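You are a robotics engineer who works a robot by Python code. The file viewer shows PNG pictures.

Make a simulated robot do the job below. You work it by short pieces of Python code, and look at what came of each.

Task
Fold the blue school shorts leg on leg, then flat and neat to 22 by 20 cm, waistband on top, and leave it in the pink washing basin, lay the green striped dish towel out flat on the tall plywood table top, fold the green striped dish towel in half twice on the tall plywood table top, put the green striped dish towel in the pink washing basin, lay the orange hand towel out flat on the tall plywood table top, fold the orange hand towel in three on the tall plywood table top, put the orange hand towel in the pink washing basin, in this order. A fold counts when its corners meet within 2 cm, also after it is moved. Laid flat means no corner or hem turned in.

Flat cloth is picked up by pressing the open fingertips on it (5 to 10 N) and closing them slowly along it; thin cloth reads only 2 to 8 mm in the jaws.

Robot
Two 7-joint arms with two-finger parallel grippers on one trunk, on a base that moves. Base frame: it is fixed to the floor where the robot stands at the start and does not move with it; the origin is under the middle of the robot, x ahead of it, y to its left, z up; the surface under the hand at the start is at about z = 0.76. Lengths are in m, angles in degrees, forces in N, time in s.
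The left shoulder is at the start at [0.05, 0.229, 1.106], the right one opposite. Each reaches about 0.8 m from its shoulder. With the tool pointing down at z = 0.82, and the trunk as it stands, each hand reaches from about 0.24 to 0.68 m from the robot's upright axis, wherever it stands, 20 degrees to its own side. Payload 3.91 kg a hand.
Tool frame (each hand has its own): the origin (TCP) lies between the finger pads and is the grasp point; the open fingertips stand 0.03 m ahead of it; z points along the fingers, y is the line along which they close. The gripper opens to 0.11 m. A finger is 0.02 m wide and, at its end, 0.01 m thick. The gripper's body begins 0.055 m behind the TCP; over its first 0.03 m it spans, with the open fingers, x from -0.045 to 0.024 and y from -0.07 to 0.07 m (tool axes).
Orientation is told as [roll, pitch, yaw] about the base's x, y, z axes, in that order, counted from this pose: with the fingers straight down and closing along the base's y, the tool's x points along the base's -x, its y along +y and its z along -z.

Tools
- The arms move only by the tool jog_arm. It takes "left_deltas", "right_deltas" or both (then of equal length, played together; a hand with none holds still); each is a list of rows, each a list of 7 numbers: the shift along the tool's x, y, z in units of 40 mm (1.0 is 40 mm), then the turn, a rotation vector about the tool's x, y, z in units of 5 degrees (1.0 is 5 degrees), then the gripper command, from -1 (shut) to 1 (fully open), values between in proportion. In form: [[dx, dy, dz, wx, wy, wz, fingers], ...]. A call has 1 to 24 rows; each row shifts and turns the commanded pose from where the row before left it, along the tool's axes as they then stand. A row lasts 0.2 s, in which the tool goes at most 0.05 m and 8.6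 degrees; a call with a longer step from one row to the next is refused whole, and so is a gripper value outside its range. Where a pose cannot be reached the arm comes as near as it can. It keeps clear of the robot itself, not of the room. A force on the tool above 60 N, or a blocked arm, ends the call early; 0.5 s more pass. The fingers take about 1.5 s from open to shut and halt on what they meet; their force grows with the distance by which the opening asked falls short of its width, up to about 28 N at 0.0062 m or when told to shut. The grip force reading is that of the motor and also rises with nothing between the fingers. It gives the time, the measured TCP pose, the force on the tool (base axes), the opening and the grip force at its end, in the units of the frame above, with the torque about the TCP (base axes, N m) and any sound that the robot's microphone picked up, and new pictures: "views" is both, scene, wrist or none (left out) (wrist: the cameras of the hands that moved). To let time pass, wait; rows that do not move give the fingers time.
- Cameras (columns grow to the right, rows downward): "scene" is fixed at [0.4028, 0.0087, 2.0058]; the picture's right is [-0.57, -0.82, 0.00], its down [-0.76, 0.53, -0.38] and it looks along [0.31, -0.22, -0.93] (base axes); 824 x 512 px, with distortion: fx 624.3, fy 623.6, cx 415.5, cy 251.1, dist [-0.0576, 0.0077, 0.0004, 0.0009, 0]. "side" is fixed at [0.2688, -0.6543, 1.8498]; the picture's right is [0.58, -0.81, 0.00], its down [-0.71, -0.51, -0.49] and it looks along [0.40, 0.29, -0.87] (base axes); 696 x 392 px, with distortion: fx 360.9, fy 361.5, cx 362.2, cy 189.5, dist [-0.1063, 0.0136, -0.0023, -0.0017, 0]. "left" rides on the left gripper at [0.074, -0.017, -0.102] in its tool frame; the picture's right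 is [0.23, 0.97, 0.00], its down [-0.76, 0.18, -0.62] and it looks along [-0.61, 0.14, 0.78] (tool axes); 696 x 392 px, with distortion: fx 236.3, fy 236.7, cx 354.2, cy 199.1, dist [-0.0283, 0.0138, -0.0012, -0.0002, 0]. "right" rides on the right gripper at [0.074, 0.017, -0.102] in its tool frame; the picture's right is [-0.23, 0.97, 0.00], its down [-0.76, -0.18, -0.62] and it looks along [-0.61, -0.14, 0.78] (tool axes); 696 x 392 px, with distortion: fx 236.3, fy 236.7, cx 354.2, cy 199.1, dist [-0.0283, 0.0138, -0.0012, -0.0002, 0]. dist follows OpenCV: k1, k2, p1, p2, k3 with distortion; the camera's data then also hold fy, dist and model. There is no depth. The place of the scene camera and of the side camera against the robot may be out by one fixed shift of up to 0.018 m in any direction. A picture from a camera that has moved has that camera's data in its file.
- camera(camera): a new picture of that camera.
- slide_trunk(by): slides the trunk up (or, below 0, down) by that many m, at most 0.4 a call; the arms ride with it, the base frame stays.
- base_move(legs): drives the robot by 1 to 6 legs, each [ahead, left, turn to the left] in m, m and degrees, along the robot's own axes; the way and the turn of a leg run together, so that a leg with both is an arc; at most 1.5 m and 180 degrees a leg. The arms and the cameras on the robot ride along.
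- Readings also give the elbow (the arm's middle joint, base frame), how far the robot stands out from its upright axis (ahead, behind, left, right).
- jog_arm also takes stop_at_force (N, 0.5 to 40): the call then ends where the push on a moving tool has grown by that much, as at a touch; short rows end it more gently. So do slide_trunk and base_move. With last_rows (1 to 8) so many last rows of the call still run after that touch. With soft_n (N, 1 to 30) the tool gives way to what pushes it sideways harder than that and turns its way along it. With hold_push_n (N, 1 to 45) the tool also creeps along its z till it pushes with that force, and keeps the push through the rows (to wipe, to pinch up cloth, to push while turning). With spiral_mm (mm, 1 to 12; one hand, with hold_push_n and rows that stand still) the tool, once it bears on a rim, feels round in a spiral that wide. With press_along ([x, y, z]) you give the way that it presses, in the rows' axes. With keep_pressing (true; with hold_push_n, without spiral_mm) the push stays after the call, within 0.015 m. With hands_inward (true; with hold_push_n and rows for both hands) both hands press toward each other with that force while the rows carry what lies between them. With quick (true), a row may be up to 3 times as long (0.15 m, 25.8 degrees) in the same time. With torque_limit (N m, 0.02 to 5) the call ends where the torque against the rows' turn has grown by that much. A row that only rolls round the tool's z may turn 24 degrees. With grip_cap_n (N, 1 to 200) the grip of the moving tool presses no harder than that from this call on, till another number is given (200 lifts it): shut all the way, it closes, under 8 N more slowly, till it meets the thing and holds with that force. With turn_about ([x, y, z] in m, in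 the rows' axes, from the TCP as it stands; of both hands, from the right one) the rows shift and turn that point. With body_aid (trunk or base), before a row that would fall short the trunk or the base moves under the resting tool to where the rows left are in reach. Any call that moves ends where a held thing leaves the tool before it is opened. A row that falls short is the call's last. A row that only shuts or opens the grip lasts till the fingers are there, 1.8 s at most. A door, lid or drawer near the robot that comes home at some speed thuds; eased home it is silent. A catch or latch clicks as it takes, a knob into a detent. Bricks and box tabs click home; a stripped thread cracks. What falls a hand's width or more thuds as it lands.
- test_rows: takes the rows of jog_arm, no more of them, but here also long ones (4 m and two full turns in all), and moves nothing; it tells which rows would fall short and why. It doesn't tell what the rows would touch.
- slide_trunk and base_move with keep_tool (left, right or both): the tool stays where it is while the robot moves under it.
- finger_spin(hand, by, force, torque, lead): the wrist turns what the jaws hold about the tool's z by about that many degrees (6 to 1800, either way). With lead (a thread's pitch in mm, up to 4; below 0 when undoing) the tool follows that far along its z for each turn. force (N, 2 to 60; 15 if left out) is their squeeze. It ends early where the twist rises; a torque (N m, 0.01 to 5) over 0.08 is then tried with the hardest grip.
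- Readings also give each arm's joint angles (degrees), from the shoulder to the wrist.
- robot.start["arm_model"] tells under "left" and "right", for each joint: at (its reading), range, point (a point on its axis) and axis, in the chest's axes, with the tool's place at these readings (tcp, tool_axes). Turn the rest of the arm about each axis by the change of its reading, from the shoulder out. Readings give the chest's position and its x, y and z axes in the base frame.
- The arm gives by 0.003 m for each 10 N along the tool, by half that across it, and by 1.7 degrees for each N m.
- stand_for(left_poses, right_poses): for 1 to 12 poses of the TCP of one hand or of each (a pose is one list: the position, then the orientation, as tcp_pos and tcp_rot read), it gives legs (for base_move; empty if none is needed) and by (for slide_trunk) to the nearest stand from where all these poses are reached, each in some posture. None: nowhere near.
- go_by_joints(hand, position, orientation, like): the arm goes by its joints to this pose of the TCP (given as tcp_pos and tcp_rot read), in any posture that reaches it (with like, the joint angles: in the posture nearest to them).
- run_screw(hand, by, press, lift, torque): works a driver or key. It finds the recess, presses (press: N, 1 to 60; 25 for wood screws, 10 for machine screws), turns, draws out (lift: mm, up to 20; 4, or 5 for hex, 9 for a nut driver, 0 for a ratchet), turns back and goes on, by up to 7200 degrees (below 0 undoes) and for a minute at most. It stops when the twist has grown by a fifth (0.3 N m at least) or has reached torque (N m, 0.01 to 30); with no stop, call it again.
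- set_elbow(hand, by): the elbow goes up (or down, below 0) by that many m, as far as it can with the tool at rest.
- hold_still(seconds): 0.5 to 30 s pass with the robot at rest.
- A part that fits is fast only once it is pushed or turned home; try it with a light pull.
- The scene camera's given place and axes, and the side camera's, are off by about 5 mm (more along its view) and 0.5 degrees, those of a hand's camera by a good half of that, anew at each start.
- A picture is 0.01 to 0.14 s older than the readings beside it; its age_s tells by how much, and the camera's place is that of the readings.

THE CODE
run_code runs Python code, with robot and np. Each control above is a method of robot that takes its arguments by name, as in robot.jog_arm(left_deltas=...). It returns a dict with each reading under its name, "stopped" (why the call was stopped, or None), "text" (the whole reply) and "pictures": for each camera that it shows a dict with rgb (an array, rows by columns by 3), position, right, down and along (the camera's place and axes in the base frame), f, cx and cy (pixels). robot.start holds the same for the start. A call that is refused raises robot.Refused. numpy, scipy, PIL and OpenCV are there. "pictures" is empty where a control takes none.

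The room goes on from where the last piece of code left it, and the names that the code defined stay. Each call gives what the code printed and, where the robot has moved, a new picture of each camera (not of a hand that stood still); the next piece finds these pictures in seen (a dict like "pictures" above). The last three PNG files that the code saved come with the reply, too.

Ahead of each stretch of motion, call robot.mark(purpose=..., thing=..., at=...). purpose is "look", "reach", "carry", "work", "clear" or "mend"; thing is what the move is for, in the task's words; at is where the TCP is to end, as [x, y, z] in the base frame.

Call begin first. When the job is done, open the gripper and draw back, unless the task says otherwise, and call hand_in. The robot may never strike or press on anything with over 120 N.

Request:
begin()

```text
The code runs in /workdir/runs/start0.
time_s: 0.0
left_tcp_pos: [0.4777, 0.0494, 0.9997]
left_tcp_rot: [-0.4, 0.0, 0.0]
left_force: [0.0, 0.0, 0.0]
left_moment: [0.0, 0.0, 0.0]
left_width: 0.1102
left_finger_force: 0.0
left_joint angles: [96.8, 20.1, -84.2, 86.7, -83.8, 98.2, -112.5]
left_elbow: [0.3461, 0.3169, 1.1439]
right_tcp_pos: [0.4361, -0.3805, 1.0154]
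right_tcp_rot: [0.3, 0.4, 0.1]
right_force: [0.0, 0.0, 0.0]
right_moment: [0.0, 0.0, 0.0]
right_width: 0.1102
right_finger_force: 0.1
right_joint angles: [111.5, 69.0, -98.9, 98.6, -80.2, 100.0, -150.1]
right_elbow: [0.172, -0.511, 1.1511]
trunk travel left (down, up): [-0.326, 0.177]
robot x, y, heading: [-0.0063, -0.0011, -0.3]
stands out: [0.52, 0.3, 0.38, 0.57]
chest position: [-0.0001, -0.0, 1.1062]
chest axes: [[1.0, 0.0, 0.0], [0.0, 1.0, 0.0], [0.0, 0.0, 1.0]]
at 0 s; pictures: scene, right, left, side
```

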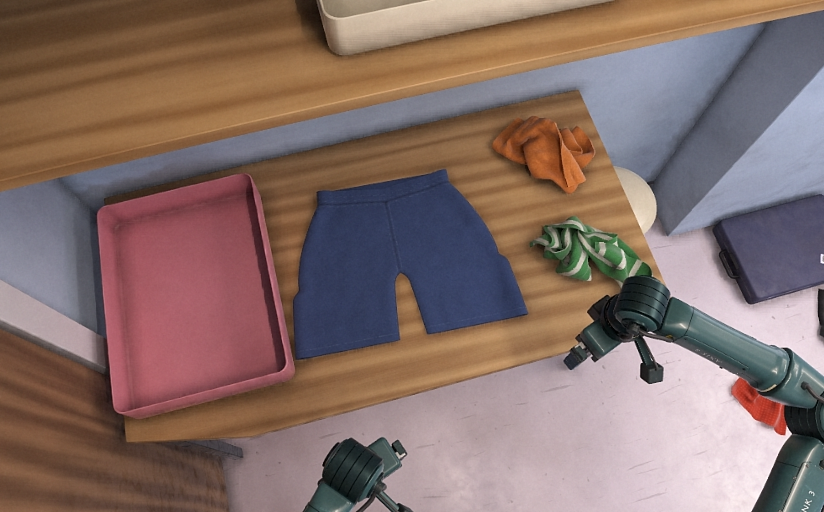

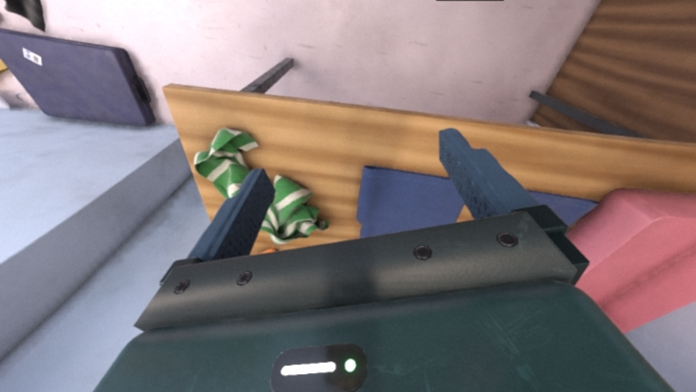

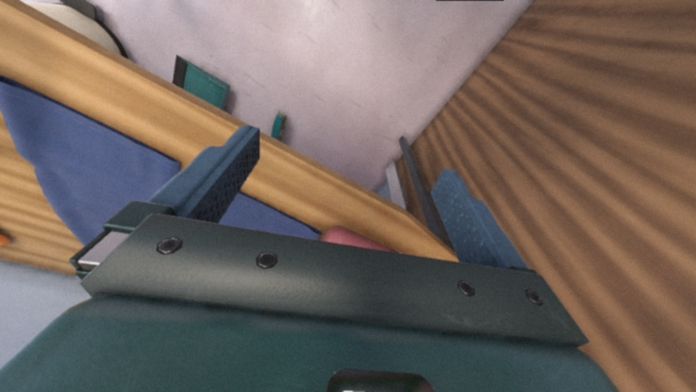

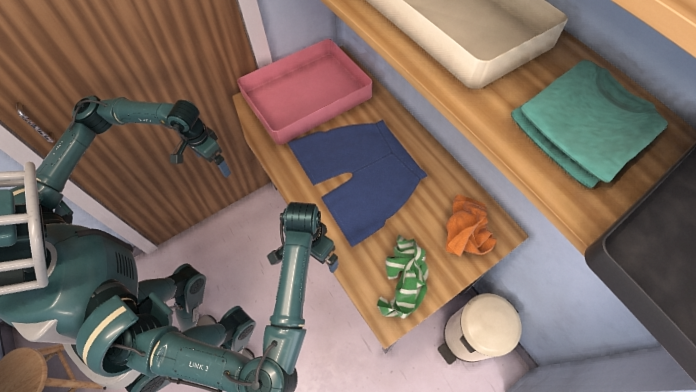

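```python
import json, cv2
from PIL import Image
S=robot.start
for k,v in S.items():
    if k not in('pictures',): print(k, v if k!='text' else '')
for k,p in S['pictures'].items():
    print(k,{a:(b if a!='rgb' else b.shape) for a,b in p.items()})
def up(img,name,box=None,s=2):
    im=Image.fromarray(img)
    if box: im=im.crop(box)
    im=im.resize((int(im.width*s),int(im.height*s)),Image.LANCZOS); im.save(name)
up(S['pictures']['scene']['rgb'],'a.png',None,2)
up(S['pictures']['side']['rgb'],'b.png',None,2.4)
```

```text
stopped None
text 
time_s 0.0
left_tcp_pos [0.4777, 0.0494, 0.9997]
left_tcp_rot [-0.4, 0.0, 0.0]
left_force [0.0, 0.0, 0.0]
left_moment [0.0, 0.0, 0.0]
left_width 0.1102
left_finger_force 0.0
left_joint angles [96.8, 20.1, -84.2, 86.7, -83.8, 98.2, -112.5]
left_elbow [0.3461, 0.3169, 1.1439]
right_tcp_pos [0.4361, -0.3805, 1.0154]
right_tcp_rot [0.3, 0.4, 0.1]
right_force [0.0, 0.0, 0.0]
right_moment [0.0, 0.0, 0.0]
right_width 0.1102
right_finger_force 0.1
right_joint angles [111.5, 69.0, -98.9, 98.6, -80.2, 100.0, -150.1]
right_elbow [0.172, -0.511, 1.1511]
trunk travel left (down, up) [-0.326, 0.177]
robot x, y, heading [-0.0063, -0.0011, -0.3]
stands out [0.52, 0.3, 0.38, 0.57]
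chest position [-0.0001, -0.0, 1.1062]
chest axes [[1.0, 0.0, 0.0], [0.0, 1.0, 0.0], [0.0, 0.0, 1.0]]
arm_model {'left': {'at': [96.83, 20.07, -84.17, 86.72, -83.83, 98.16, -112.54], 'range': [[-66.0, 170.0], [-23.0, 147.0], [-147.0, 147.0], [2.0, 144.0], [-164.0, 164.0], [-115.0, 115.0], [-172.0, 172.0]], 'point': [[0.05, 0.1646, 0.0], [0.05, 0.229, 0.0], [0.1367, 0.2609, 0.0104], [0.3456, 0.3167, 0.0375], [0.4003, 0.2369, 0.0537], [0.4778, 0.0506, 0.0838], [0.4778, 0.0503, 0.0288]], 'axis': [[0.0, -1.0, 0.0], [-0.119, 0.0, 0.9929], [-0.9326, -0.3432, -0.1117], [0.153, -0.0954, -0.9836], [-0.3796, 0.9133, -0.1476], [0.9236, 0.3835, -0.0029], [0.0005, 0.0064, 1.0]], 'slides': [False, False, False, False, False, False, False], 'tcp': [0.4777, 0.0494, -0.1062], 'tool_axes': [[-1.0, -0.0002, 0.0005], [-0.0002, 1.0, -0.0064], [-0.0005, -0.0064, -1.0]]}, 'right': {'at': [111.5, 68.97, -98.95, 98.64, -80.23, 100.03, -150.13], 'range': [[-66.0, 170.0], [-23.0, 147.0], [-147.0, 147.0], [2.0, 144.0], [-164.0, 164.0], [-115.0, 115.0], [-172.0, 172.0]], 'point': [[0.05, -0.1646, 0.0], [0.05, -0.229, 0.0], [0.081, -0.3158, 0.0122], [0.1718, -0.5113, 0.0446], [0.2632, -0.4816, 0.0642], [0.4374, -0.3814, 0.0992], [0.4371, -0.3811, 0.0442]], 'axis': [[0.0, -1.0, 0.0], [0.3665, 0.0, -0.9304], [0.3339, -0.9334, 0.1315], [-0.2269, 0.0558, 0.9723], [0.8543, 0.4907, 0.1712], [-0.4993, 0.8664, 0.0083], [-0.0068, 0.0057, -1.0]], 'slides': [False, False, False, False, False, False, False], 'tcp': [0.4362, -0.3804, -0.0908], 'tool_axes': [[-1.0, -0.0015, 0.0068], [-0.0014, 1.0, 0.0057], [-0.0068, 0.0057, -1.0]]}}
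scene {'position': array([0.4028, 0.0087, 2.0058]), 'right': array([-0.5704, -0.8214,  0.    ]), 'down': array([-0.7601,  0.5279, -0.3789]), 'along': array([ 0.3113, -0.2162, -0.9254]), 'f': 624.3, 'cx': 415.5, 'cy': 251.1, 'fy': 623.6, 'dist': array([-0.0576,  0.0077,  0.0004,  0.0009,  0.    ]), 'model': 'radial', 'age_s': 0.121, 'rgb': (512, 824, 3)}
right {'position': array([ 0.364 , -0.3641,  1.1189]), 'right': array([0.2256, 0.9743, 0.0036]), 'down': array([ 0.7658, -0.1796,  0.6175]), 'along': array([ 0.6022, -0.1365, -0.7865]), 'f': 236.3, 'cx': 354.2, 'cy': 199.1, 'fy': 236.7, 'dist': array([-0.0283,  0.0138, -0.0012, -0.0002,  0.    ]), 'model': 'radial', 'age_s': 0.035, 'rgb': (392, 696, 3)}
left {'position': array([0.4045, 0.0327, 1.1031]), 'right': array([-0.2276,  0.9737, -0.0069]), 'down': array([0.7616, 0.1824, 0.6219]), 'along': array([ 0.6067,  0.1364, -0.7831]), 'f': 236.3, 'cx': 354.2, 'cy': 199.1, 'fy': 236.7, 'dist': array([-0.0283,  0.0138, -0.0012, -0.0002,  0.    ]), 'model': 'radial', 'age_s': 0.044, 'rgb': (392, 696, 3)}
side {'position': array([ 0.2688, -0.6543,  1.8498]), 'right': array([ 0.5846, -0.8113,  0.    ]), 'down': array([-0.7054, -0.5083, -0.494 ]), 'along': array([ 0.4008,  0.2888, -0.8695]), 'f': 360.9, 'cx': 362.2, 'cy': 189.5, 'fy': 361.5, 'dist': array([-0.1063,  0.0136, -0.0023, -0.0017,  0.    ]), 'model': 'radial', 'age_s': 0.082, 'rgb': (392, 696, 3)}
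at 0 s; pictures: a.png, b.png
```

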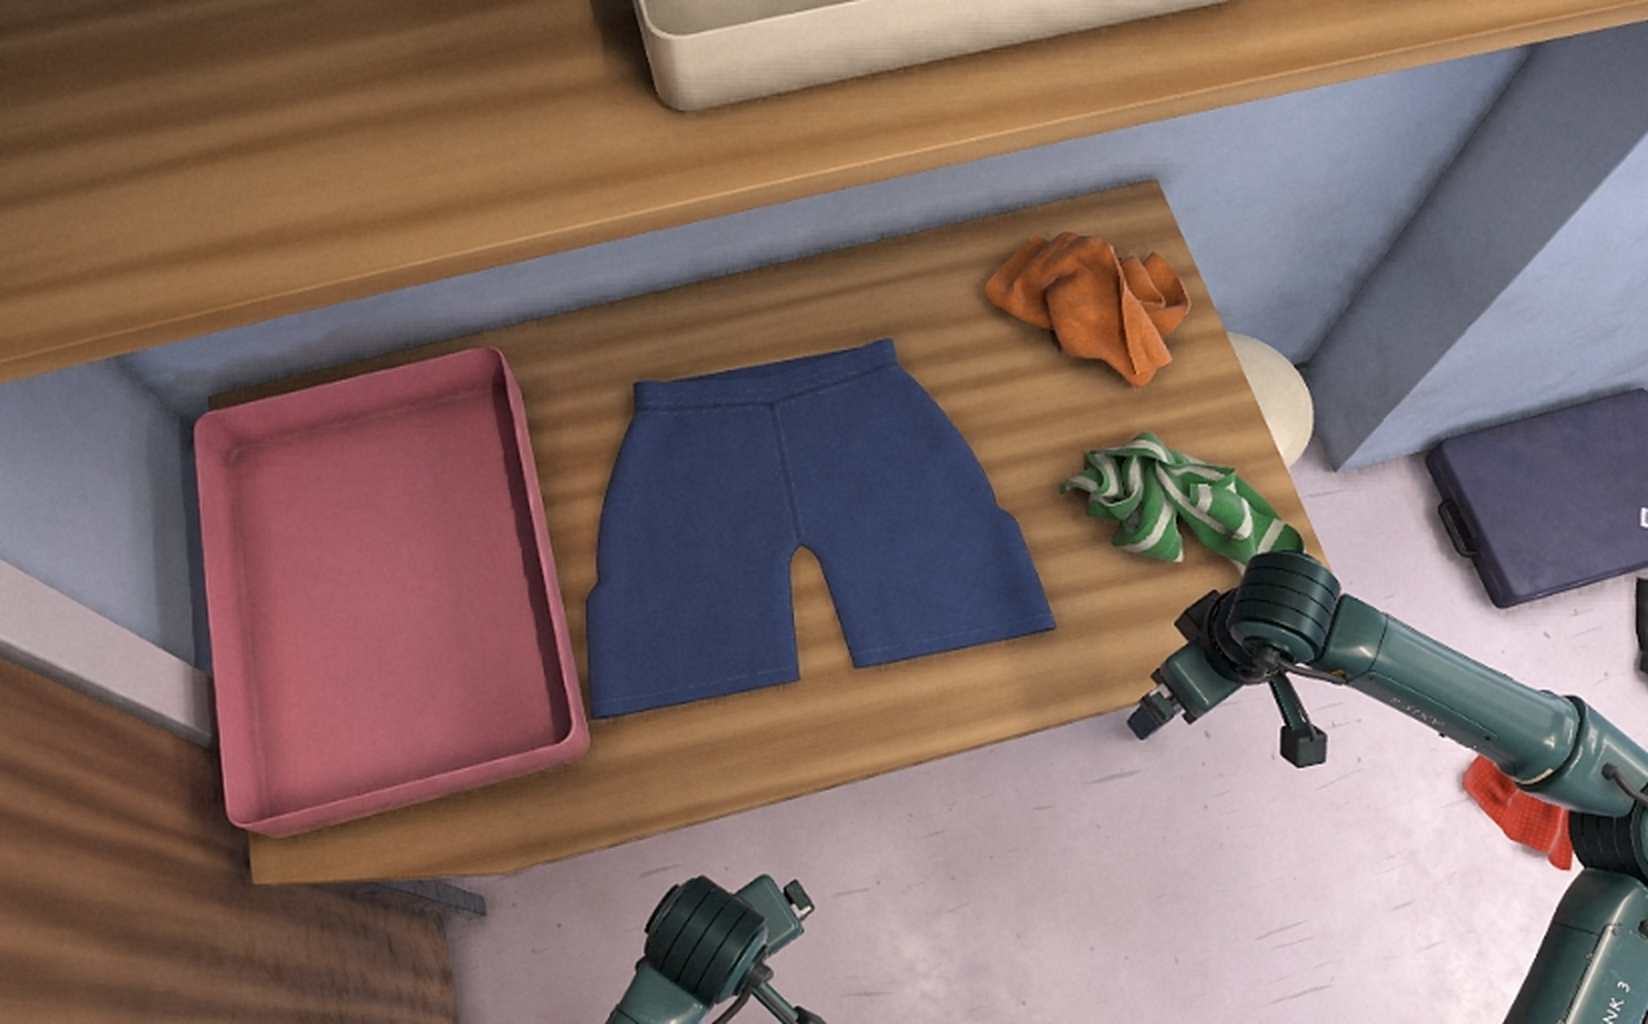

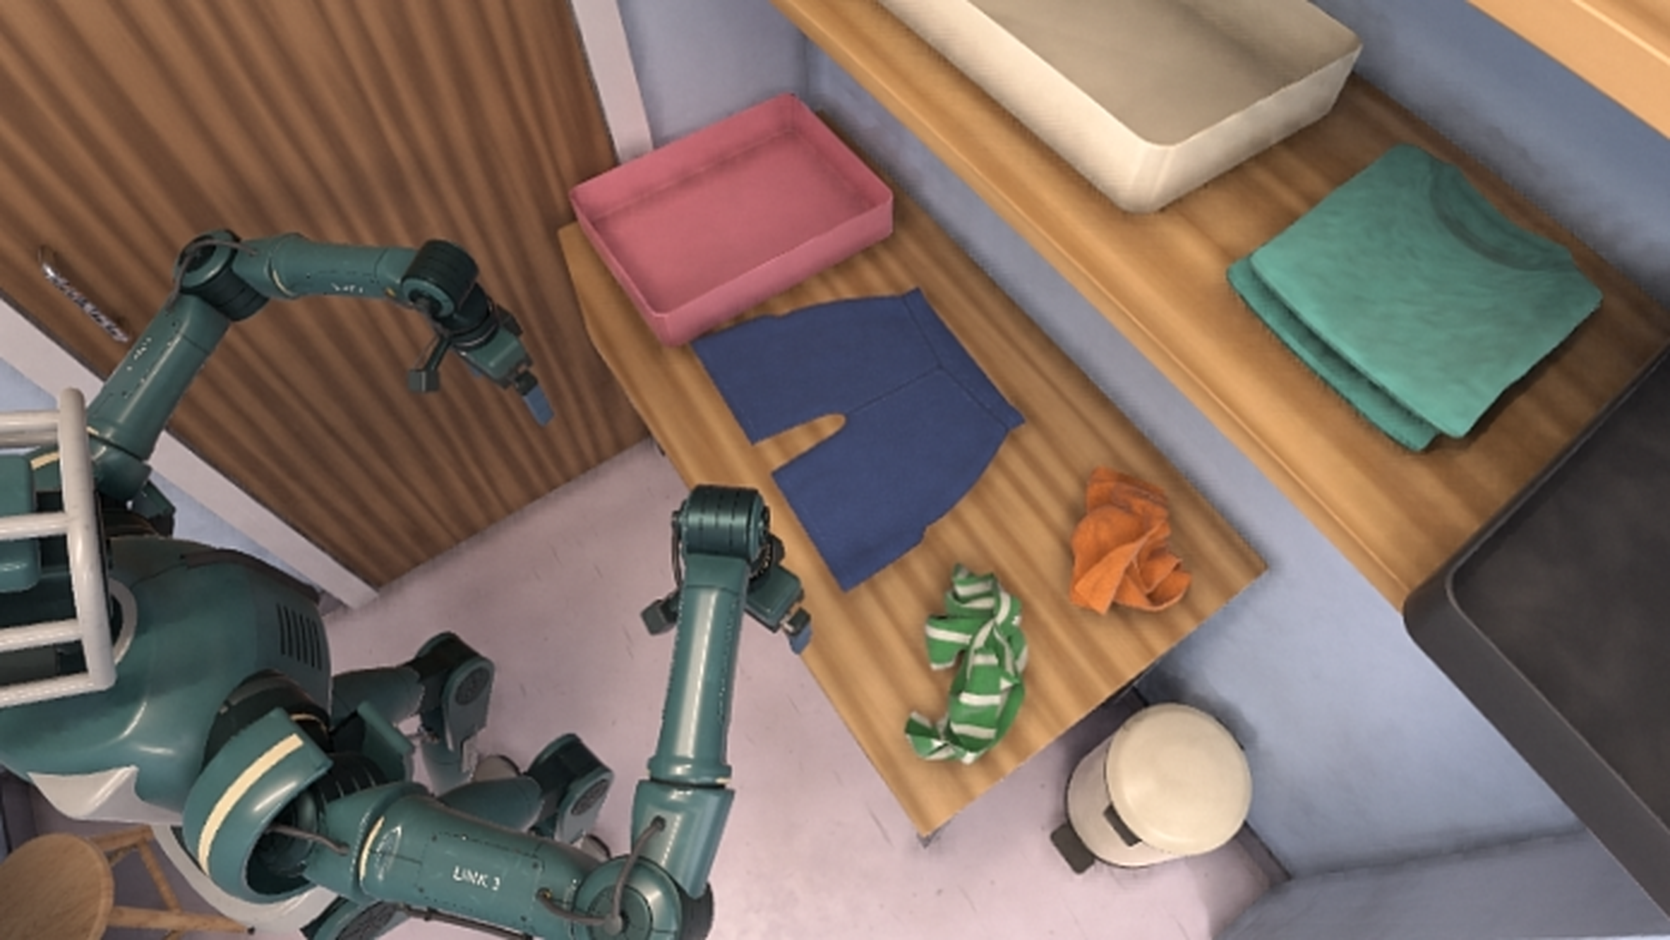

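```python
def K(p): return np.array([[p['f'],0,p['cx']],[0,p.get('fy',p['f']),p['cy']],[0,0,1.]])
def Rm(p): return np.array([p['right'],p['down'],p['along']])
def ray(p,uv):
    n=cv2.undistortPoints(np.array([[uv]],float),K(p),np.array(p['dist'],float))[0,0]
    d=Rm(p).T@np.array([n[0],n[1],1.]); return np.array(p['position']),d/np.linalg.norm(d)
def bp(p,uv,z):
    o,d=ray(p,uv); return o+d*(z-o[2])/d[2]
def proj(p,P):
    P=np.atleast_2d(np.array(P,float)); Q=(P-p['position'])@Rm(p).T
    x=Q[:,0]/Q[:,2]; y=Q[:,1]/Q[:,2]; k1,k2,p1,p2,k3=p['dist']; r2=x*x+y*y
    c=1+k1*r2+k2*r2**2+k3*r2**3
    xd=x*c+2*p1*x*y+p2*(r2+2*x*x); yd=y*c+p1*(r2+2*y*y)+2*p2*x*y
    return np.stack([p['f']*xd+p['cx'],p.get('fy',p['f'])*yd+p['cy']],1)
def tri(*obs):
    A=np.zeros((3,3));b=np.zeros(3);L=[]
    for p,uv in obs:
        o,d=ray(p,uv);M=np.eye(3)-np.outer(d,d);A+=M;b+=M@o;L.append((o,M))
    X=np.linalg.solve(A,b); return X,[round(float(np.linalg.norm(M@(X-o))),4) for o,M in L]
np.set_printoptions(precision=4,suppress=True,linewidth=160)
sc=S['pictures']['scene'];sd=S['pictures']['side']
def a(u,v,s=2): return ((u+.5)/s-.5,(v+.5)/s-.5)
pts={'waistL':((635,382),(918,288)),'waistR':((892,338),(1025,421)),'hemRout':((1056,628),(846,592)),'hemRin':((856,668),(771,474)),'hemLin':((799,680),(753,443)),'hemLout':((592,718),(692,344)),
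'crotch':((803,545),(845,418)),'tabBR':((1158,180),(1268,570)),'tabFL':((252,884),(558,230)),
'basin rim BR':((495,349),(890,192)),'basin rim FR':((574,735),(660,315)),'basin rim FL':((236,822),(572,192)),'basin rim BL':((200,417),(790,95)),
'shelfbasket':((672,38),(1163,146)),'shelfbasketbot':((678,110),(1138,211))}
for k,(u,v) in pts.items():
    print(k,*tri((sc,a(*u)),(sd,a(*v,2.4))))
```

```text
waistL [ 1.0577 -0.1813  0.7796] [0.0005, 0.0005]
waistR [ 0.9419 -0.4484  0.7781] [0.0003, 0.0003]
hemRout [ 0.5756 -0.3908  0.7721] [0.0039, 0.0039]
hemRin [ 0.6582 -0.198   0.7676] [0.0026, 0.0026]
hemLin [ 0.6823 -0.1438  0.766 ] [0.0035, 0.0035]
hemLout [0.7679 0.0503 0.762 ] [0.0018, 0.0018]
crotch [ 0.7969 -0.2282  0.7684] [0.0003, 0.0003]
tabBR [ 0.9395 -0.8437  0.7695] [0.0006, 0.0006]
tabFL [0.8175 0.4111 0.7576] [0.0025, 0.0025]
basin rim BR [ 1.1348 -0.0687  0.8608] [0.0016, 0.0016]
basin rim FR [0.7396 0.0694 0.8478] [0.0028, 0.0028]
basin rim FL [0.8482 0.3719 0.843 ] [0.0021, 0.0021]
basin rim BL [1.2509 0.2277 0.8442] [0.0016, 0.0016]
shelfbasket [ 1.3062 -0.4091  0.9892] [0.0264, 0.0264]
shelfbasketbot [ 1.318  -0.4062  0.8541] [0.0205, 0.0205]
at 0 s; pictures: none, as the robot has not moved
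```

```python
def plane(p,u1,u2):
    o,d1=ray(p,u1);_,d2=ray(p,u2);n=np.cross(d1,d2);n/=np.linalg.norm(n);return n,n@o
def line2(P1,P2,ys):
    out=[]
    for y in ys:
        out.append(np.linalg.solve(np.array([P1[0],P2[0],[0,1,0]]),[P1[1],P2[1],y]))
    return np.array(out)
print('shelf lower front edge');print(line2(plane(sc,a(0,383),a(1648,22)),plane(sd,a(770,0,2.4),a(1400,610,2.4)),[0.2,-0.2,-0.6]))
print('shelf upper front edge');print(line2(plane(sc,a(0,360),a(1648,4)),plane(sd,a(795,0,2.4),a(1415,585,2.4)),[0.2,-0.2,-0.6]))
print('table front');print(line2(plane(sc,a(520,871),a(1125,712)),plane(sd,a(605,360,2.4),a(925,837,2.4)),[0.2,-0.2,-0.6]))
print('table back');print(line2(plane(sc,a(520,322),a(1158,180)),plane(sd,a(900,190,2.4),a(1268,570,2.4)),[0.2,-0.2,-0.6]))
for n,uv in {'FR':(925,837),'BR':(1268,570),'FL':(558,230),'kink':(590,335)}.items(): print(n,bp(sd,a(*uv,2.4),0.765))
for n,uv in {'f1':(520,871),'f2':(1125,712),'BR':(1158,180),'FL':(252,884),'BL':(210,398)}.items(): print(n,bp(sc,a(*uv),0.765))
```

```text
shelf lower front edge
[[ 0.9303  0.2     1.399 ]
 [ 0.7361 -0.2     1.4641]
 [ 0.5419 -0.6     1.5292]]
shelf upper front edge
[[ 0.9192  0.2     1.434 ]
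 [ 0.716  -0.2     1.5076]
 [ 0.5129 -0.6     1.5812]]
table front
[[ 0.7     0.2     0.6532]
 [ 0.5689 -0.2     0.5623]
 [ 0.4377 -0.6     0.4713]]
table back
[[-0.5848  0.2     3.5472]
 [-0.1321 -0.2     2.6749]
 [ 0.3205 -0.6     1.8026]]
FR [ 0.3889 -0.6478  0.765 ]
BR [ 0.9417 -0.8442  0.765 ]
FL [0.8163 0.4038 0.765 ]
kink [0.6872 0.1932 0.765 ]
f1 [0.6759 0.1854 0.765 ]
f2 [ 0.4638 -0.394   0.765 ]
BR [ 0.9421 -0.8472  0.765 ]
FL [0.8125 0.4091 0.765 ]
BL [1.3264 0.223  0.765 ]
at 0 s; pictures: none, as the robot has not moved
```

```python
TH=np.radians(-19.9); EU=np.array([np.cos(TH),np.sin(TH),0]); EV=np.array([-np.sin(TH),np.cos(TH),0]); EZ=np.array([0,0,1.])
RT=np.array([EU,EV,EZ])
def T(P): return np.array(P,float)@RT.T     # base -> table-aligned (u ahead, v left), same origin
def B(P): return np.array(P,float)@RT
for n,uv in {'FR':(925,837),'BR':(1268,570),'FL':(558,230),'kink':(590,335)}.items(): print(n,T(bp(sd,a(*uv,2.4),0.765)))
for n,uv in {'f1':(520,871),'f2':(1125,712),'BR':(1158,180),'FL':(252,884),'BL':(210,398)}.items(): print(n,T(bp(sc,a(*uv),0.765)))
print('wall foot',T(bp(sd,a(1275,880,2.4),0)),T(bp(sd,a(1290,870,2.4),0.07)),T(bp(sc,a(1310,365),0.0)),T(bp(sc,a(1338,470),0.0)))
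for z in (1.1,1.2,1.25,1.3,1.35,1.4):
    print(z,'back',T(bp(sd,a(1500,185,2.4),z)),'front sd',T(bp(sd,a(1100,305,2.4),z)),'front sc',T(bp(sc,a(0,360),z)),T(bp(sc,a(1648,4),z)), 'basket', T(bp(sc,a(678,110),z)))
def ortho(p,z=0.765,ur=(0.5,1.25),vr=(-0.55,0.75),res=0.001,grid=0.05):
    us=np.arange(ur[1],ur[0],-res); vs=np.arange(vr[1],vr[0],-res)
    V,U=np.meshgrid(vs,us); P=B(np.stack([U.ravel(),V.ravel(),np.full(U.size,z)],1))
    uv=proj(p,P).astype(np.float32).reshape(*U.shape,2)
    im=cv2.remap(p['rgb'],uv[...,0],uv[...,1],cv2.INTER_CUBIC)
    behind=((P-p['position'])@np.array(p['along'])<0.01).reshape(U.shape); im[behind]=0
    if grid:
        ov=im.copy()
        for u in np.arange(np.ceil(ur[0]/grid)*grid,ur[1],grid):
            y=int(round((ur[1]-u)/res)); cv2.line(ov,(0,y),(im.shape[1],y),(255,255,255),1)
        for v in np.arange(np.ceil(vr[0]/grid)*grid,vr[1],grid):
            x=int(round((vr[1]-v)/res)); cv2.line(ov,(x,0),(x,im.shape[0]),(255,255,255),1)
        im=cv2.addWeighted(im,0.8,ov,0.2,0)
        for u in np.arange(np.ceil(ur[0]/grid)*grid,ur[1],grid):
            y=int(round((ur[1]-u)/res)); cv2.putText(im,'%.2f'%u,(2,y+4),0,0.42,(255,255,0),1,cv2.LINE_AA)
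        for v in np.arange(np.ceil(vr[0]/grid)*grid,vr[1],grid):
            x=int(round((vr[1]-v)/res)); cv2.putText(im,'%.2f'%v,(x-17,12),0,0.4,(255,255,0),1,cv2.LINE_AA)
    return im
def save(im,n): Image.fromarray(im).save(n)
save(ortho(sc),'a.png'); save(ortho(sd),'b.png')
```

```text
FR [ 0.5862 -0.4768  0.765 ]
BR [ 1.1728 -0.4733  0.765 ]
FL [0.6301 0.6575 0.765 ]
kink [0.5804 0.4156 0.765 ]
f1 [0.5724 0.4044 0.765 ]
f2 [ 0.5702 -0.2126  0.765 ]
BR [ 1.1742 -0.4759  0.765 ]
FL [0.6248 0.6613 0.765 ]
BL [1.1713 0.6612 0.765 ]
wall foot [ 1.1877 -0.9253  0.    ] [ 1.1981 -0.9153  0.07  ] [ 1.2087 -0.984   0.    ] [ 1.0003 -0.9482  0.    ]
1.1 back [ 1.6356 -0.3052  1.1   ] front sd [ 1.0369 -0.1577  1.1   ] front sc [1.0418 0.6974 1.1   ] [ 1.0388 -0.854   1.1   ] basket [1.1427 0.0857 1.1   ]
1.2 back [ 1.4808 -0.3343  1.2   ] front sd [ 0.962  -0.2065  1.2   ] front sc [0.9683 0.6364 1.2   ] [ 0.9656 -0.7436  1.2   ] basket [1.058  0.0923 1.2   ]
1.25 back [ 1.4035 -0.3489  1.25  ] front sd [ 0.9246 -0.2309  1.25  ] front sc [0.9315 0.606  1.25  ] [ 0.929  -0.6885  1.25  ] basket [1.0157 0.0956 1.25  ]
1.3 back [ 1.3261 -0.3635  1.3   ] front sd [ 0.8872 -0.2553  1.3   ] front sc [0.8947 0.5755 1.3   ] [ 0.8924 -0.6333  1.3   ] basket [0.9734 0.0989 1.3   ]
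1.35 back [ 1.2488 -0.378   1.35  ] front sd [ 0.8497 -0.2797  1.35  ] front sc [0.858 0.545 1.35 ] [ 0.8558 -0.5782  1.35  ] basket [0.931  0.1022 1.35  ]
1.4 back [ 1.1714 -0.3926  1.4   ] front sd [ 0.8123 -0.3041  1.4   ] front sc [0.8212 0.5145 1.4   ] [ 0.8192 -0.523   1.4   ] basket [0.8887 0.1055 1.4   ]
at 0 s; pictures: a.png, b.png
```

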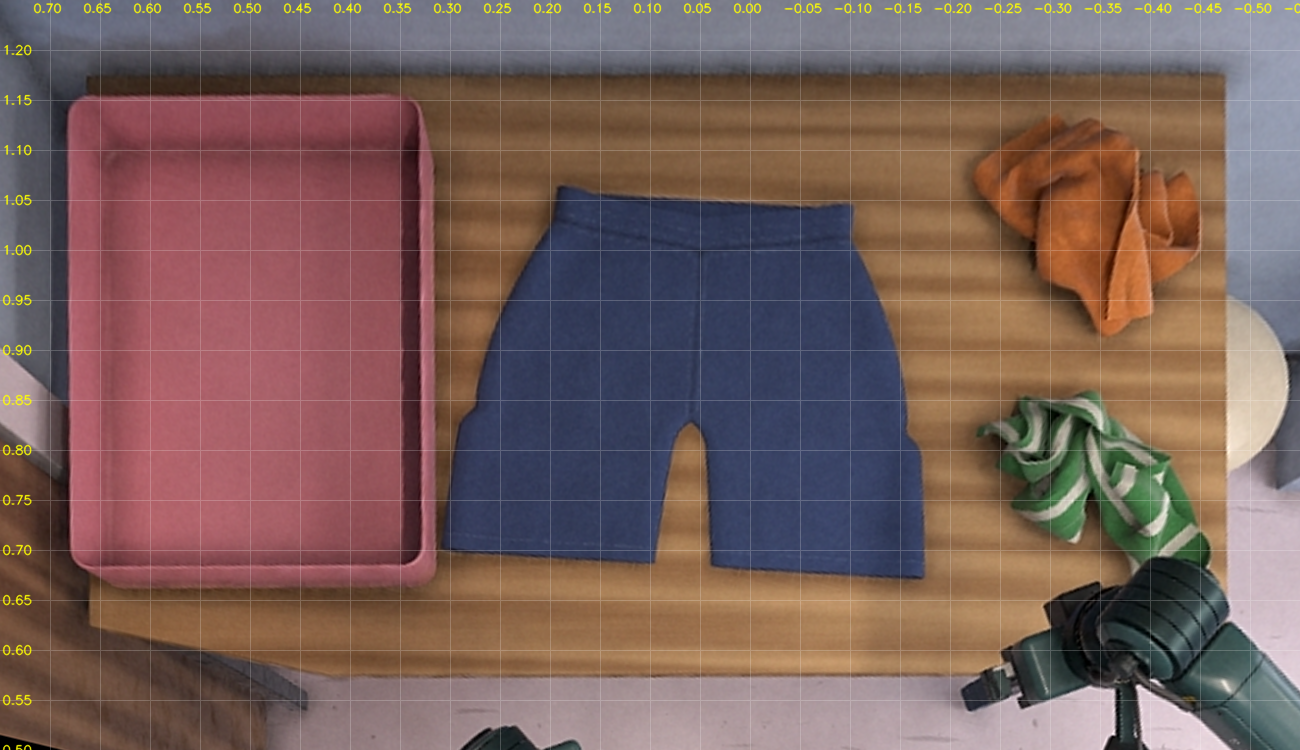

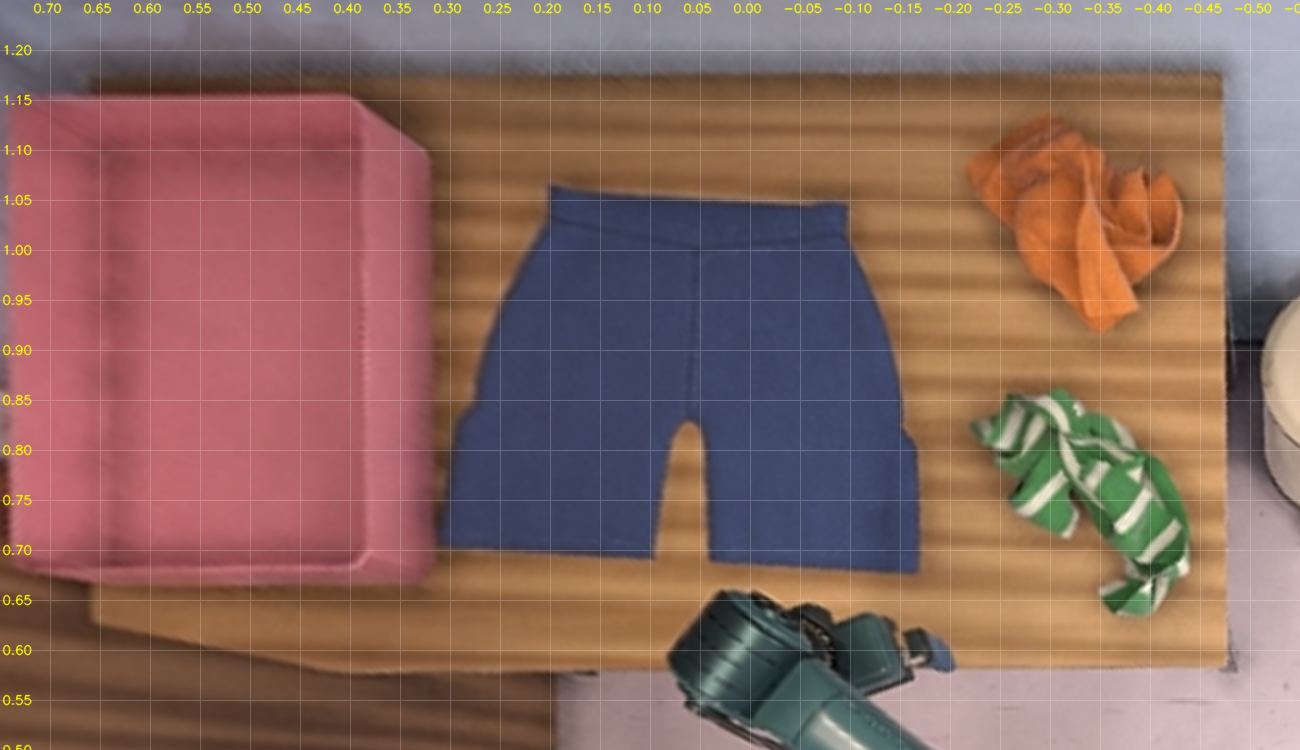

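```python
print('door foot',T(bp(sd,a(380,588,2.4),0)),T(bp(sd,a(650,438,2.4),0)),T(bp(sc,a(455,1000),0)))
def aty(p,uv,y):
    o,d=ray(p,uv); return o+d*(y-o[1])/d[1]
for y in (0.08,0.12,0.16): print('knee L',aty(sd,a(492,680,2.4),y),'knee R',aty(sd,a(612,780,2.4),-y))
print('torso',aty(sd,a(330,660,2.4),0),aty(sd,a(330,660,2.4),-0.05),aty(sd,a(410,745,2.4),-0.1))
o,d=ray(sd,a(85,295,2.4)); 
for v in (0.62,0.68): print('handle',T(o+d*(v-T(o)[1])/T(d)[1]))
up(sd['rgb'],'a.png',(0,150,300,392),5)
up(S['pictures']['left']['rgb'],'b.png',None,2)
print([m for m in dir(robot) if not m.startswith('_')])
```

```text
door foot [-0.078   0.6939  0.    ] [0.6423 0.6953 0.    ] [0.5304 0.6934 0.    ]
knee L [0.1986 0.08   0.4275] knee R [ 0.1866 -0.08    0.0659]
knee L [0.1947 0.12   0.35  ] knee R [ 0.1924 -0.12    0.1901]
knee L [0.1909 0.16   0.2725] knee R [ 0.1981 -0.16    0.3144]
torso [0.1207 0.     0.9126] [ 0.132  -0.05    0.9842] [ 0.101  -0.1     0.8193]
handle [0.0187 0.62   1.0583]
handle [-0.0052  0.68    1.0168]
['Refused', 'start']
at 0 s; pictures: a.png, b.png
```

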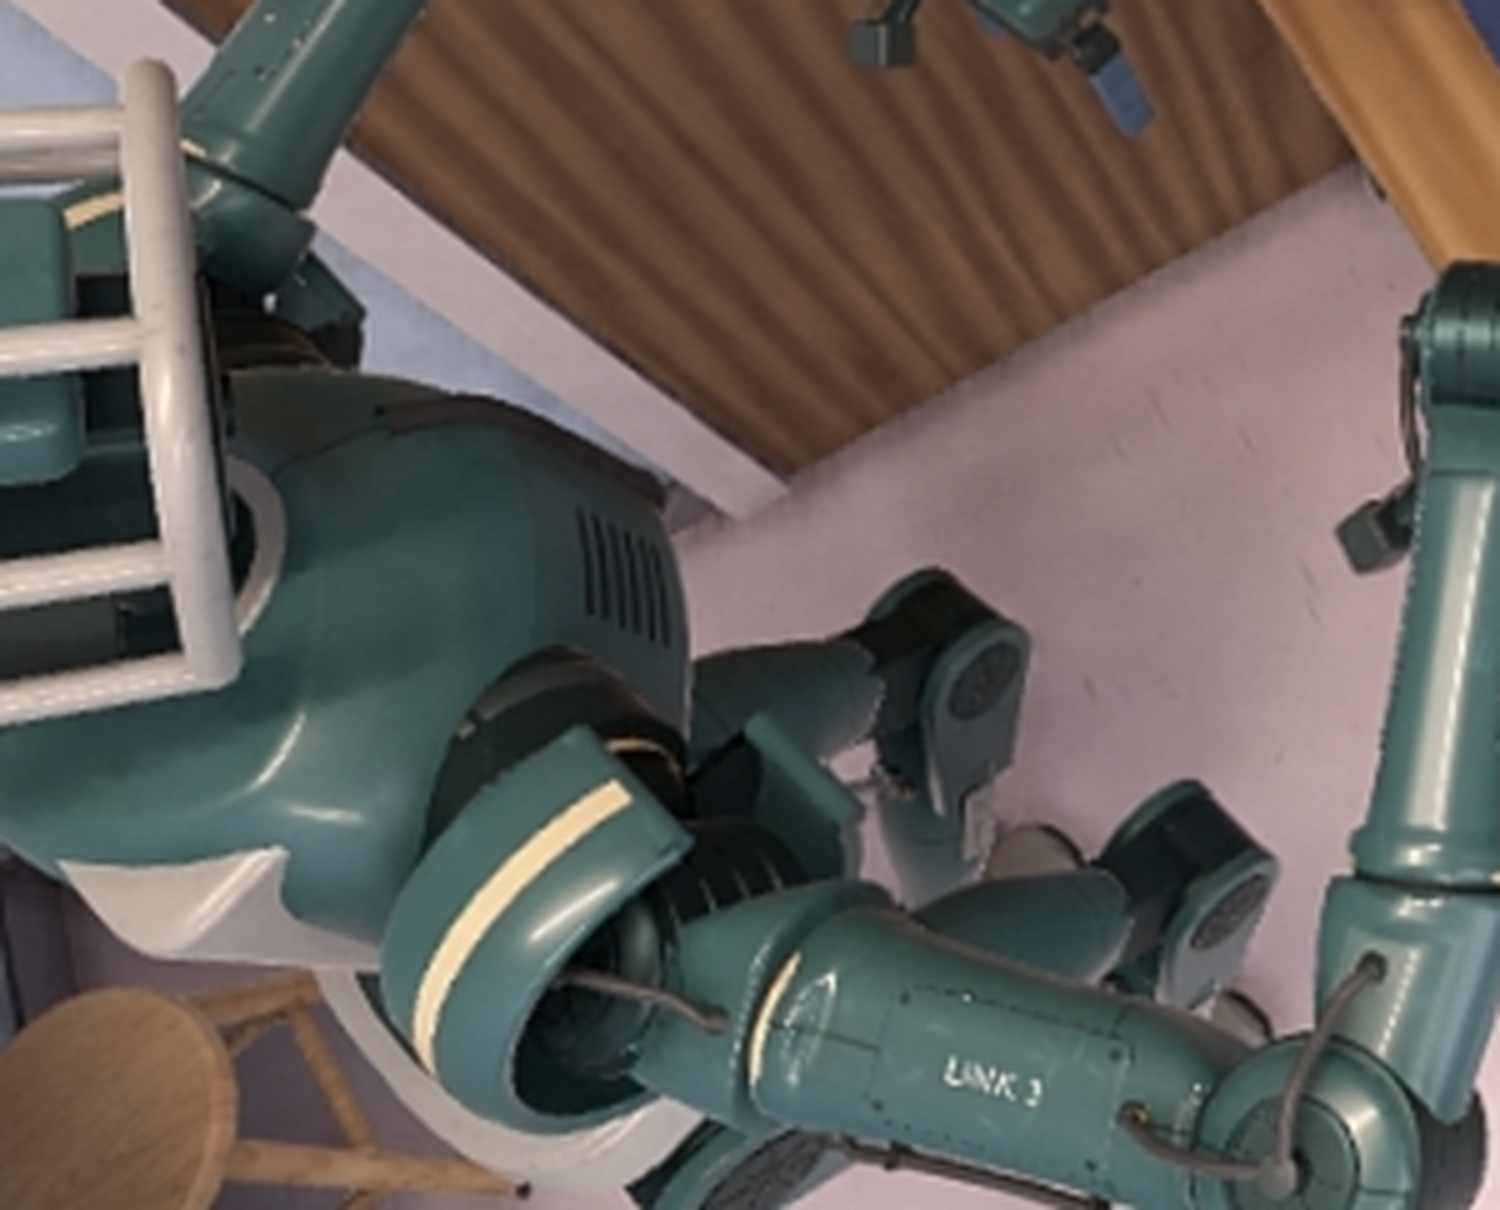

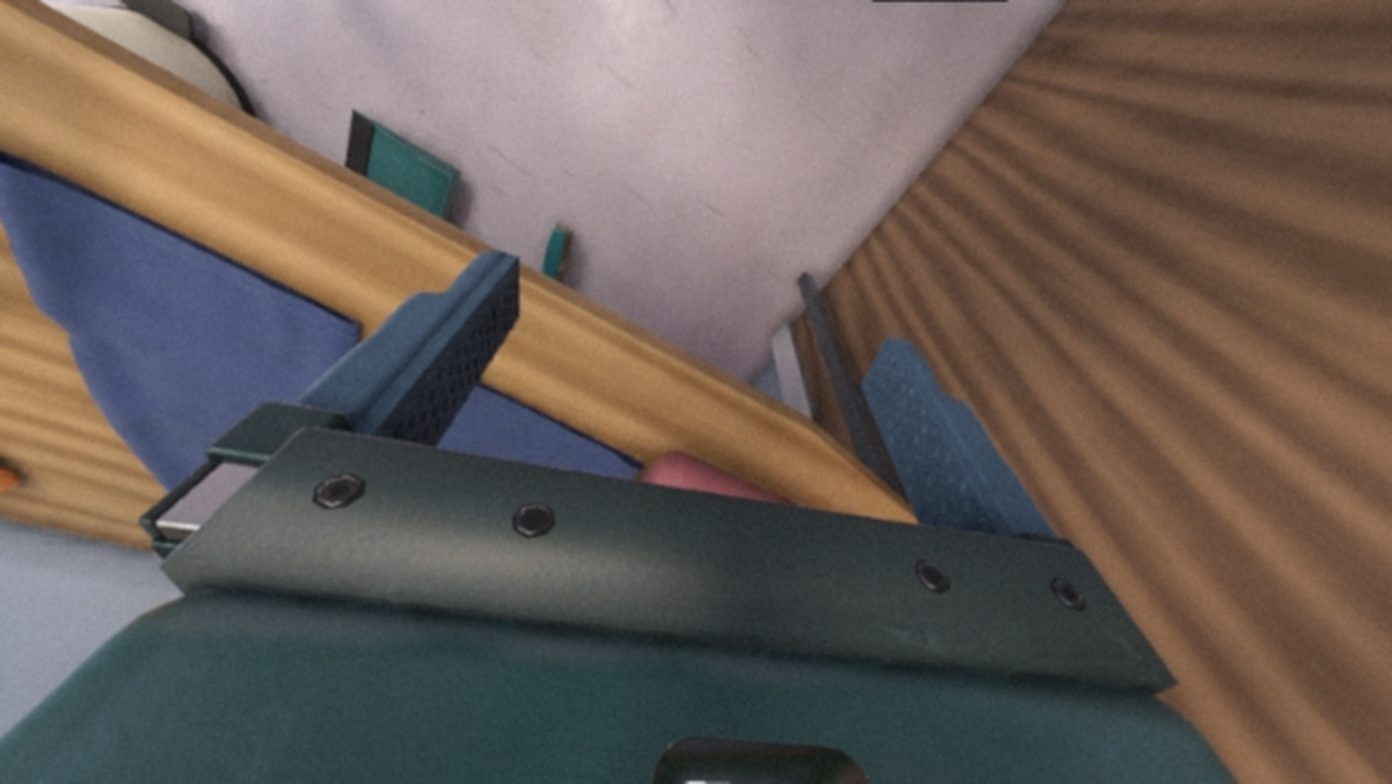

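```python
lf=S['pictures']['left']; rt=S['pictures']['right']
for n,uv in {'book':(355,112),'book2':(458,172),'lighter':(562,226),'leg':(804,274)}.items(): print(n,T(bp(lf,a(*uv),0.0)))
print('legs',T(bp(rt,(292,60),0)),T(bp(rt,(532,95),0)))
from scipy.spatial.transform import Rotation as Ro
from scipy.optimize import least_squares
AM=S['arm_model']
def fk(h,q):
    m=AM[h]; R=np.eye(3); t=np.zeros(3); pts=[]
    for i in range(7):
        p=np.array(m['point'][i]); ax=np.array(m['axis'][i]); ax=ax/np.linalg.norm(ax)
        pts.append(R@p+t)
        Ri=Ro.from_rotvec(ax*np.radians(q[i]-m['at'][i])).as_matrix()
        t=R@(p-Ri@p)+t; R=R@Ri
    return R@np.array(m['tcp'])+t, R@np.array(m['tool_axes']).T, np.array(pts)
R0=np.diag([-1.,1,-1])
def rpy2R(r): return Ro.from_euler('xyz',r,degrees=True).as_matrix()@R0
def R2rpy(R): return Ro.from_matrix(R@R0.T).as_euler('xyz',degrees=True)
for h in('left','right'):
    p,R,pts=fk(h,AM[h]['at']); print(p,R2rpy(R),S[h+'_tcp_rot']); print(np.linalg.norm(pts[3]-pts[1]),np.linalg.norm(pts[5]-pts[3]),np.linalg.norm(p-pts[5]))
# shorts outline
def mask_blue(im):
    f=im.astype(float); return (f[...,2]>f[...,0]*1.25)&(f[...,2]>f[...,1]*1.15)&(f[...,0]<100)
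o=ortho(sc,0.768,grid=0); m=mask_blue(o); m[:150]=0
cs,_=cv2.findContours(m.astype(np.uint8),cv2.RETR_EXTERNAL,cv2.CHAIN_APPROX_NONE); c=max(cs,key=cv2.contourArea)
ap=cv2.approxPolyDP(c,3,True)[:,0]; print(np.stack([1.25-ap[:,1]*.001,0.75-ap[:,0]*.001],1))
up(sc['rgb'],'a.png',(280,150,550,380),5)
```

```text
book [ 0.8807 -0.3689  0.    ]
book2 [ 0.8806 -0.161   0.    ]
lighter [0.8666 0.0758 0.    ]
leg [0.6499 0.6221 0.    ]
legs [ 0.6429 -0.4524  0.    ] [0.6504 0.6198 0.    ]
[ 0.4777  0.0494 -0.1062] [-0.3667  0.0287  0.0114] [-0.4, 0.0, 0.0]
0.3106073083493046 0.30071538038484164 0.19000381575115802
[ 0.4362 -0.3804 -0.0908] [0.3269 0.3894 0.0842] [0.3, 0.4, 0.1]
0.31067296309785314 0.30066348298388346 0.19000642094413547
[[ 1.06   0.188]
 [ 1.027  0.195]
 [ 0.974  0.228]
 [ 0.928  0.25 ]
 [ 0.885  0.265]
 [ 0.841  0.273]
 [ 0.818  0.29 ]
 [ 0.705  0.306]
 [ 0.699  0.286]
 [ 0.689  0.099]
 [ 0.805  0.079]
 [ 0.819  0.073]
 [ 0.829  0.06 ]
 [ 0.82   0.049]
 [ 0.806  0.043]
 [ 0.685  0.035]
 [ 0.674 -0.169]
 [ 0.793 -0.168]
 [ 0.818 -0.153]
 [ 0.868 -0.15 ]
 [ 0.913 -0.139]
 [ 1.009 -0.098]
 [ 1.04  -0.1  ]
 [ 1.049  0.113]]
at 0 s; pictures: a.png
```

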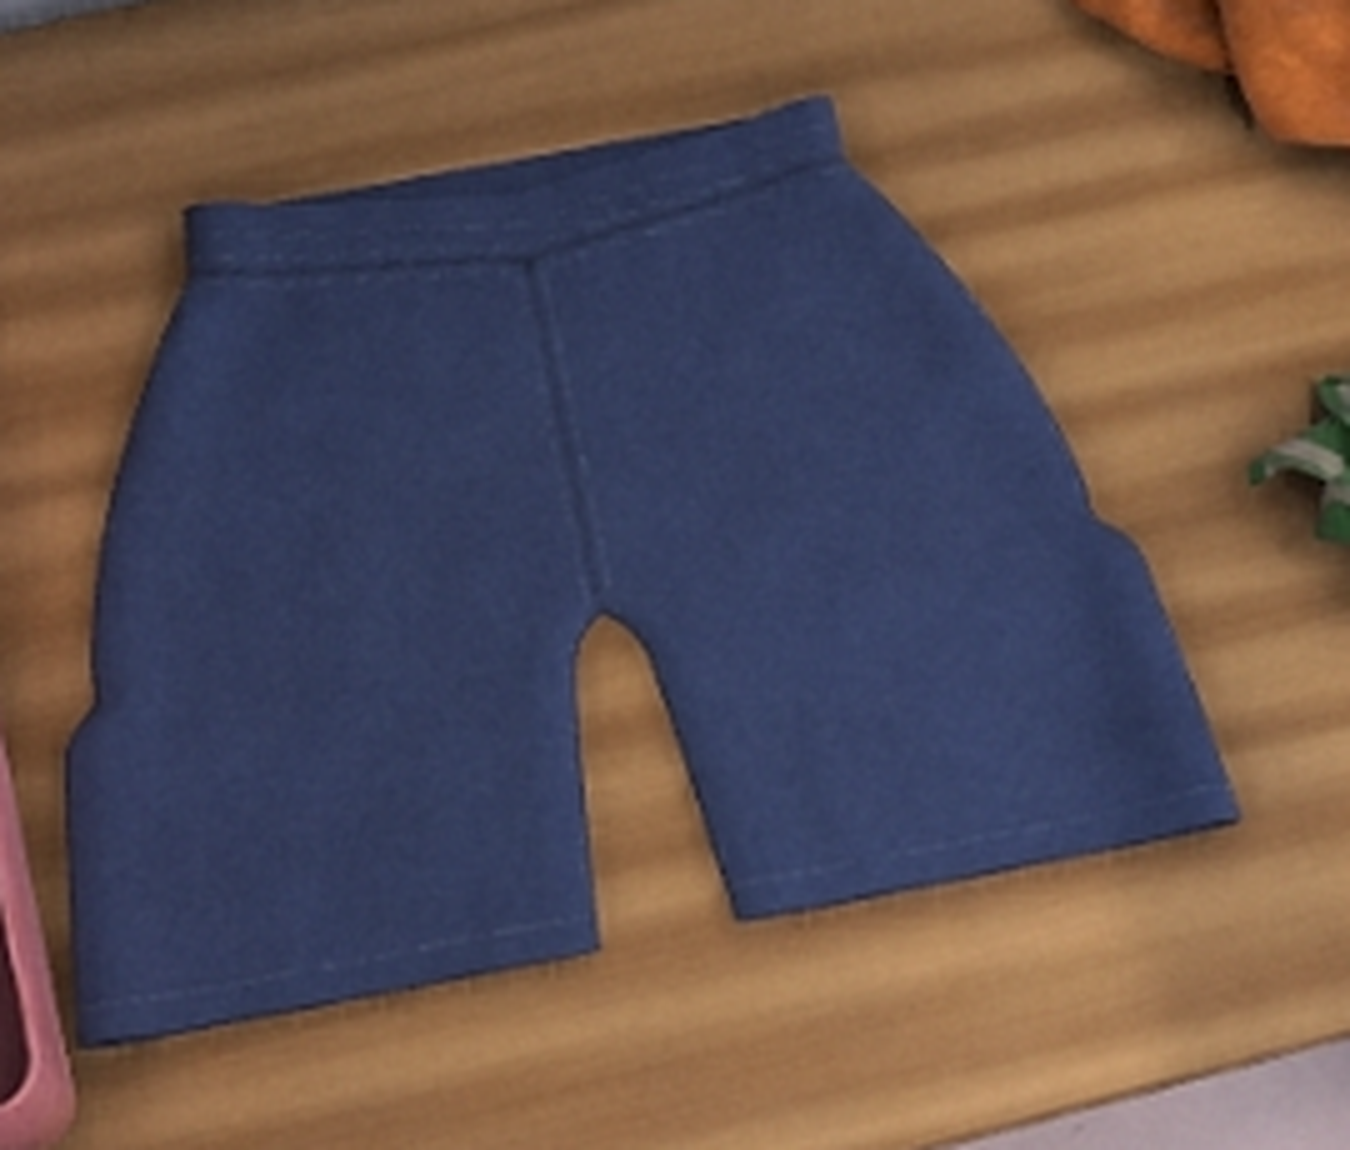

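```python
up(rt['rgb'],'a.png',(140,60,560,260),4)
up(sc['rgb'],'b.png',(280,270,700,512),4)
up(sd['rgb'],'c.png',(160,100,380,290),6)
```

```text
at 0 s; pictures: a.png, b.png, c.png
```

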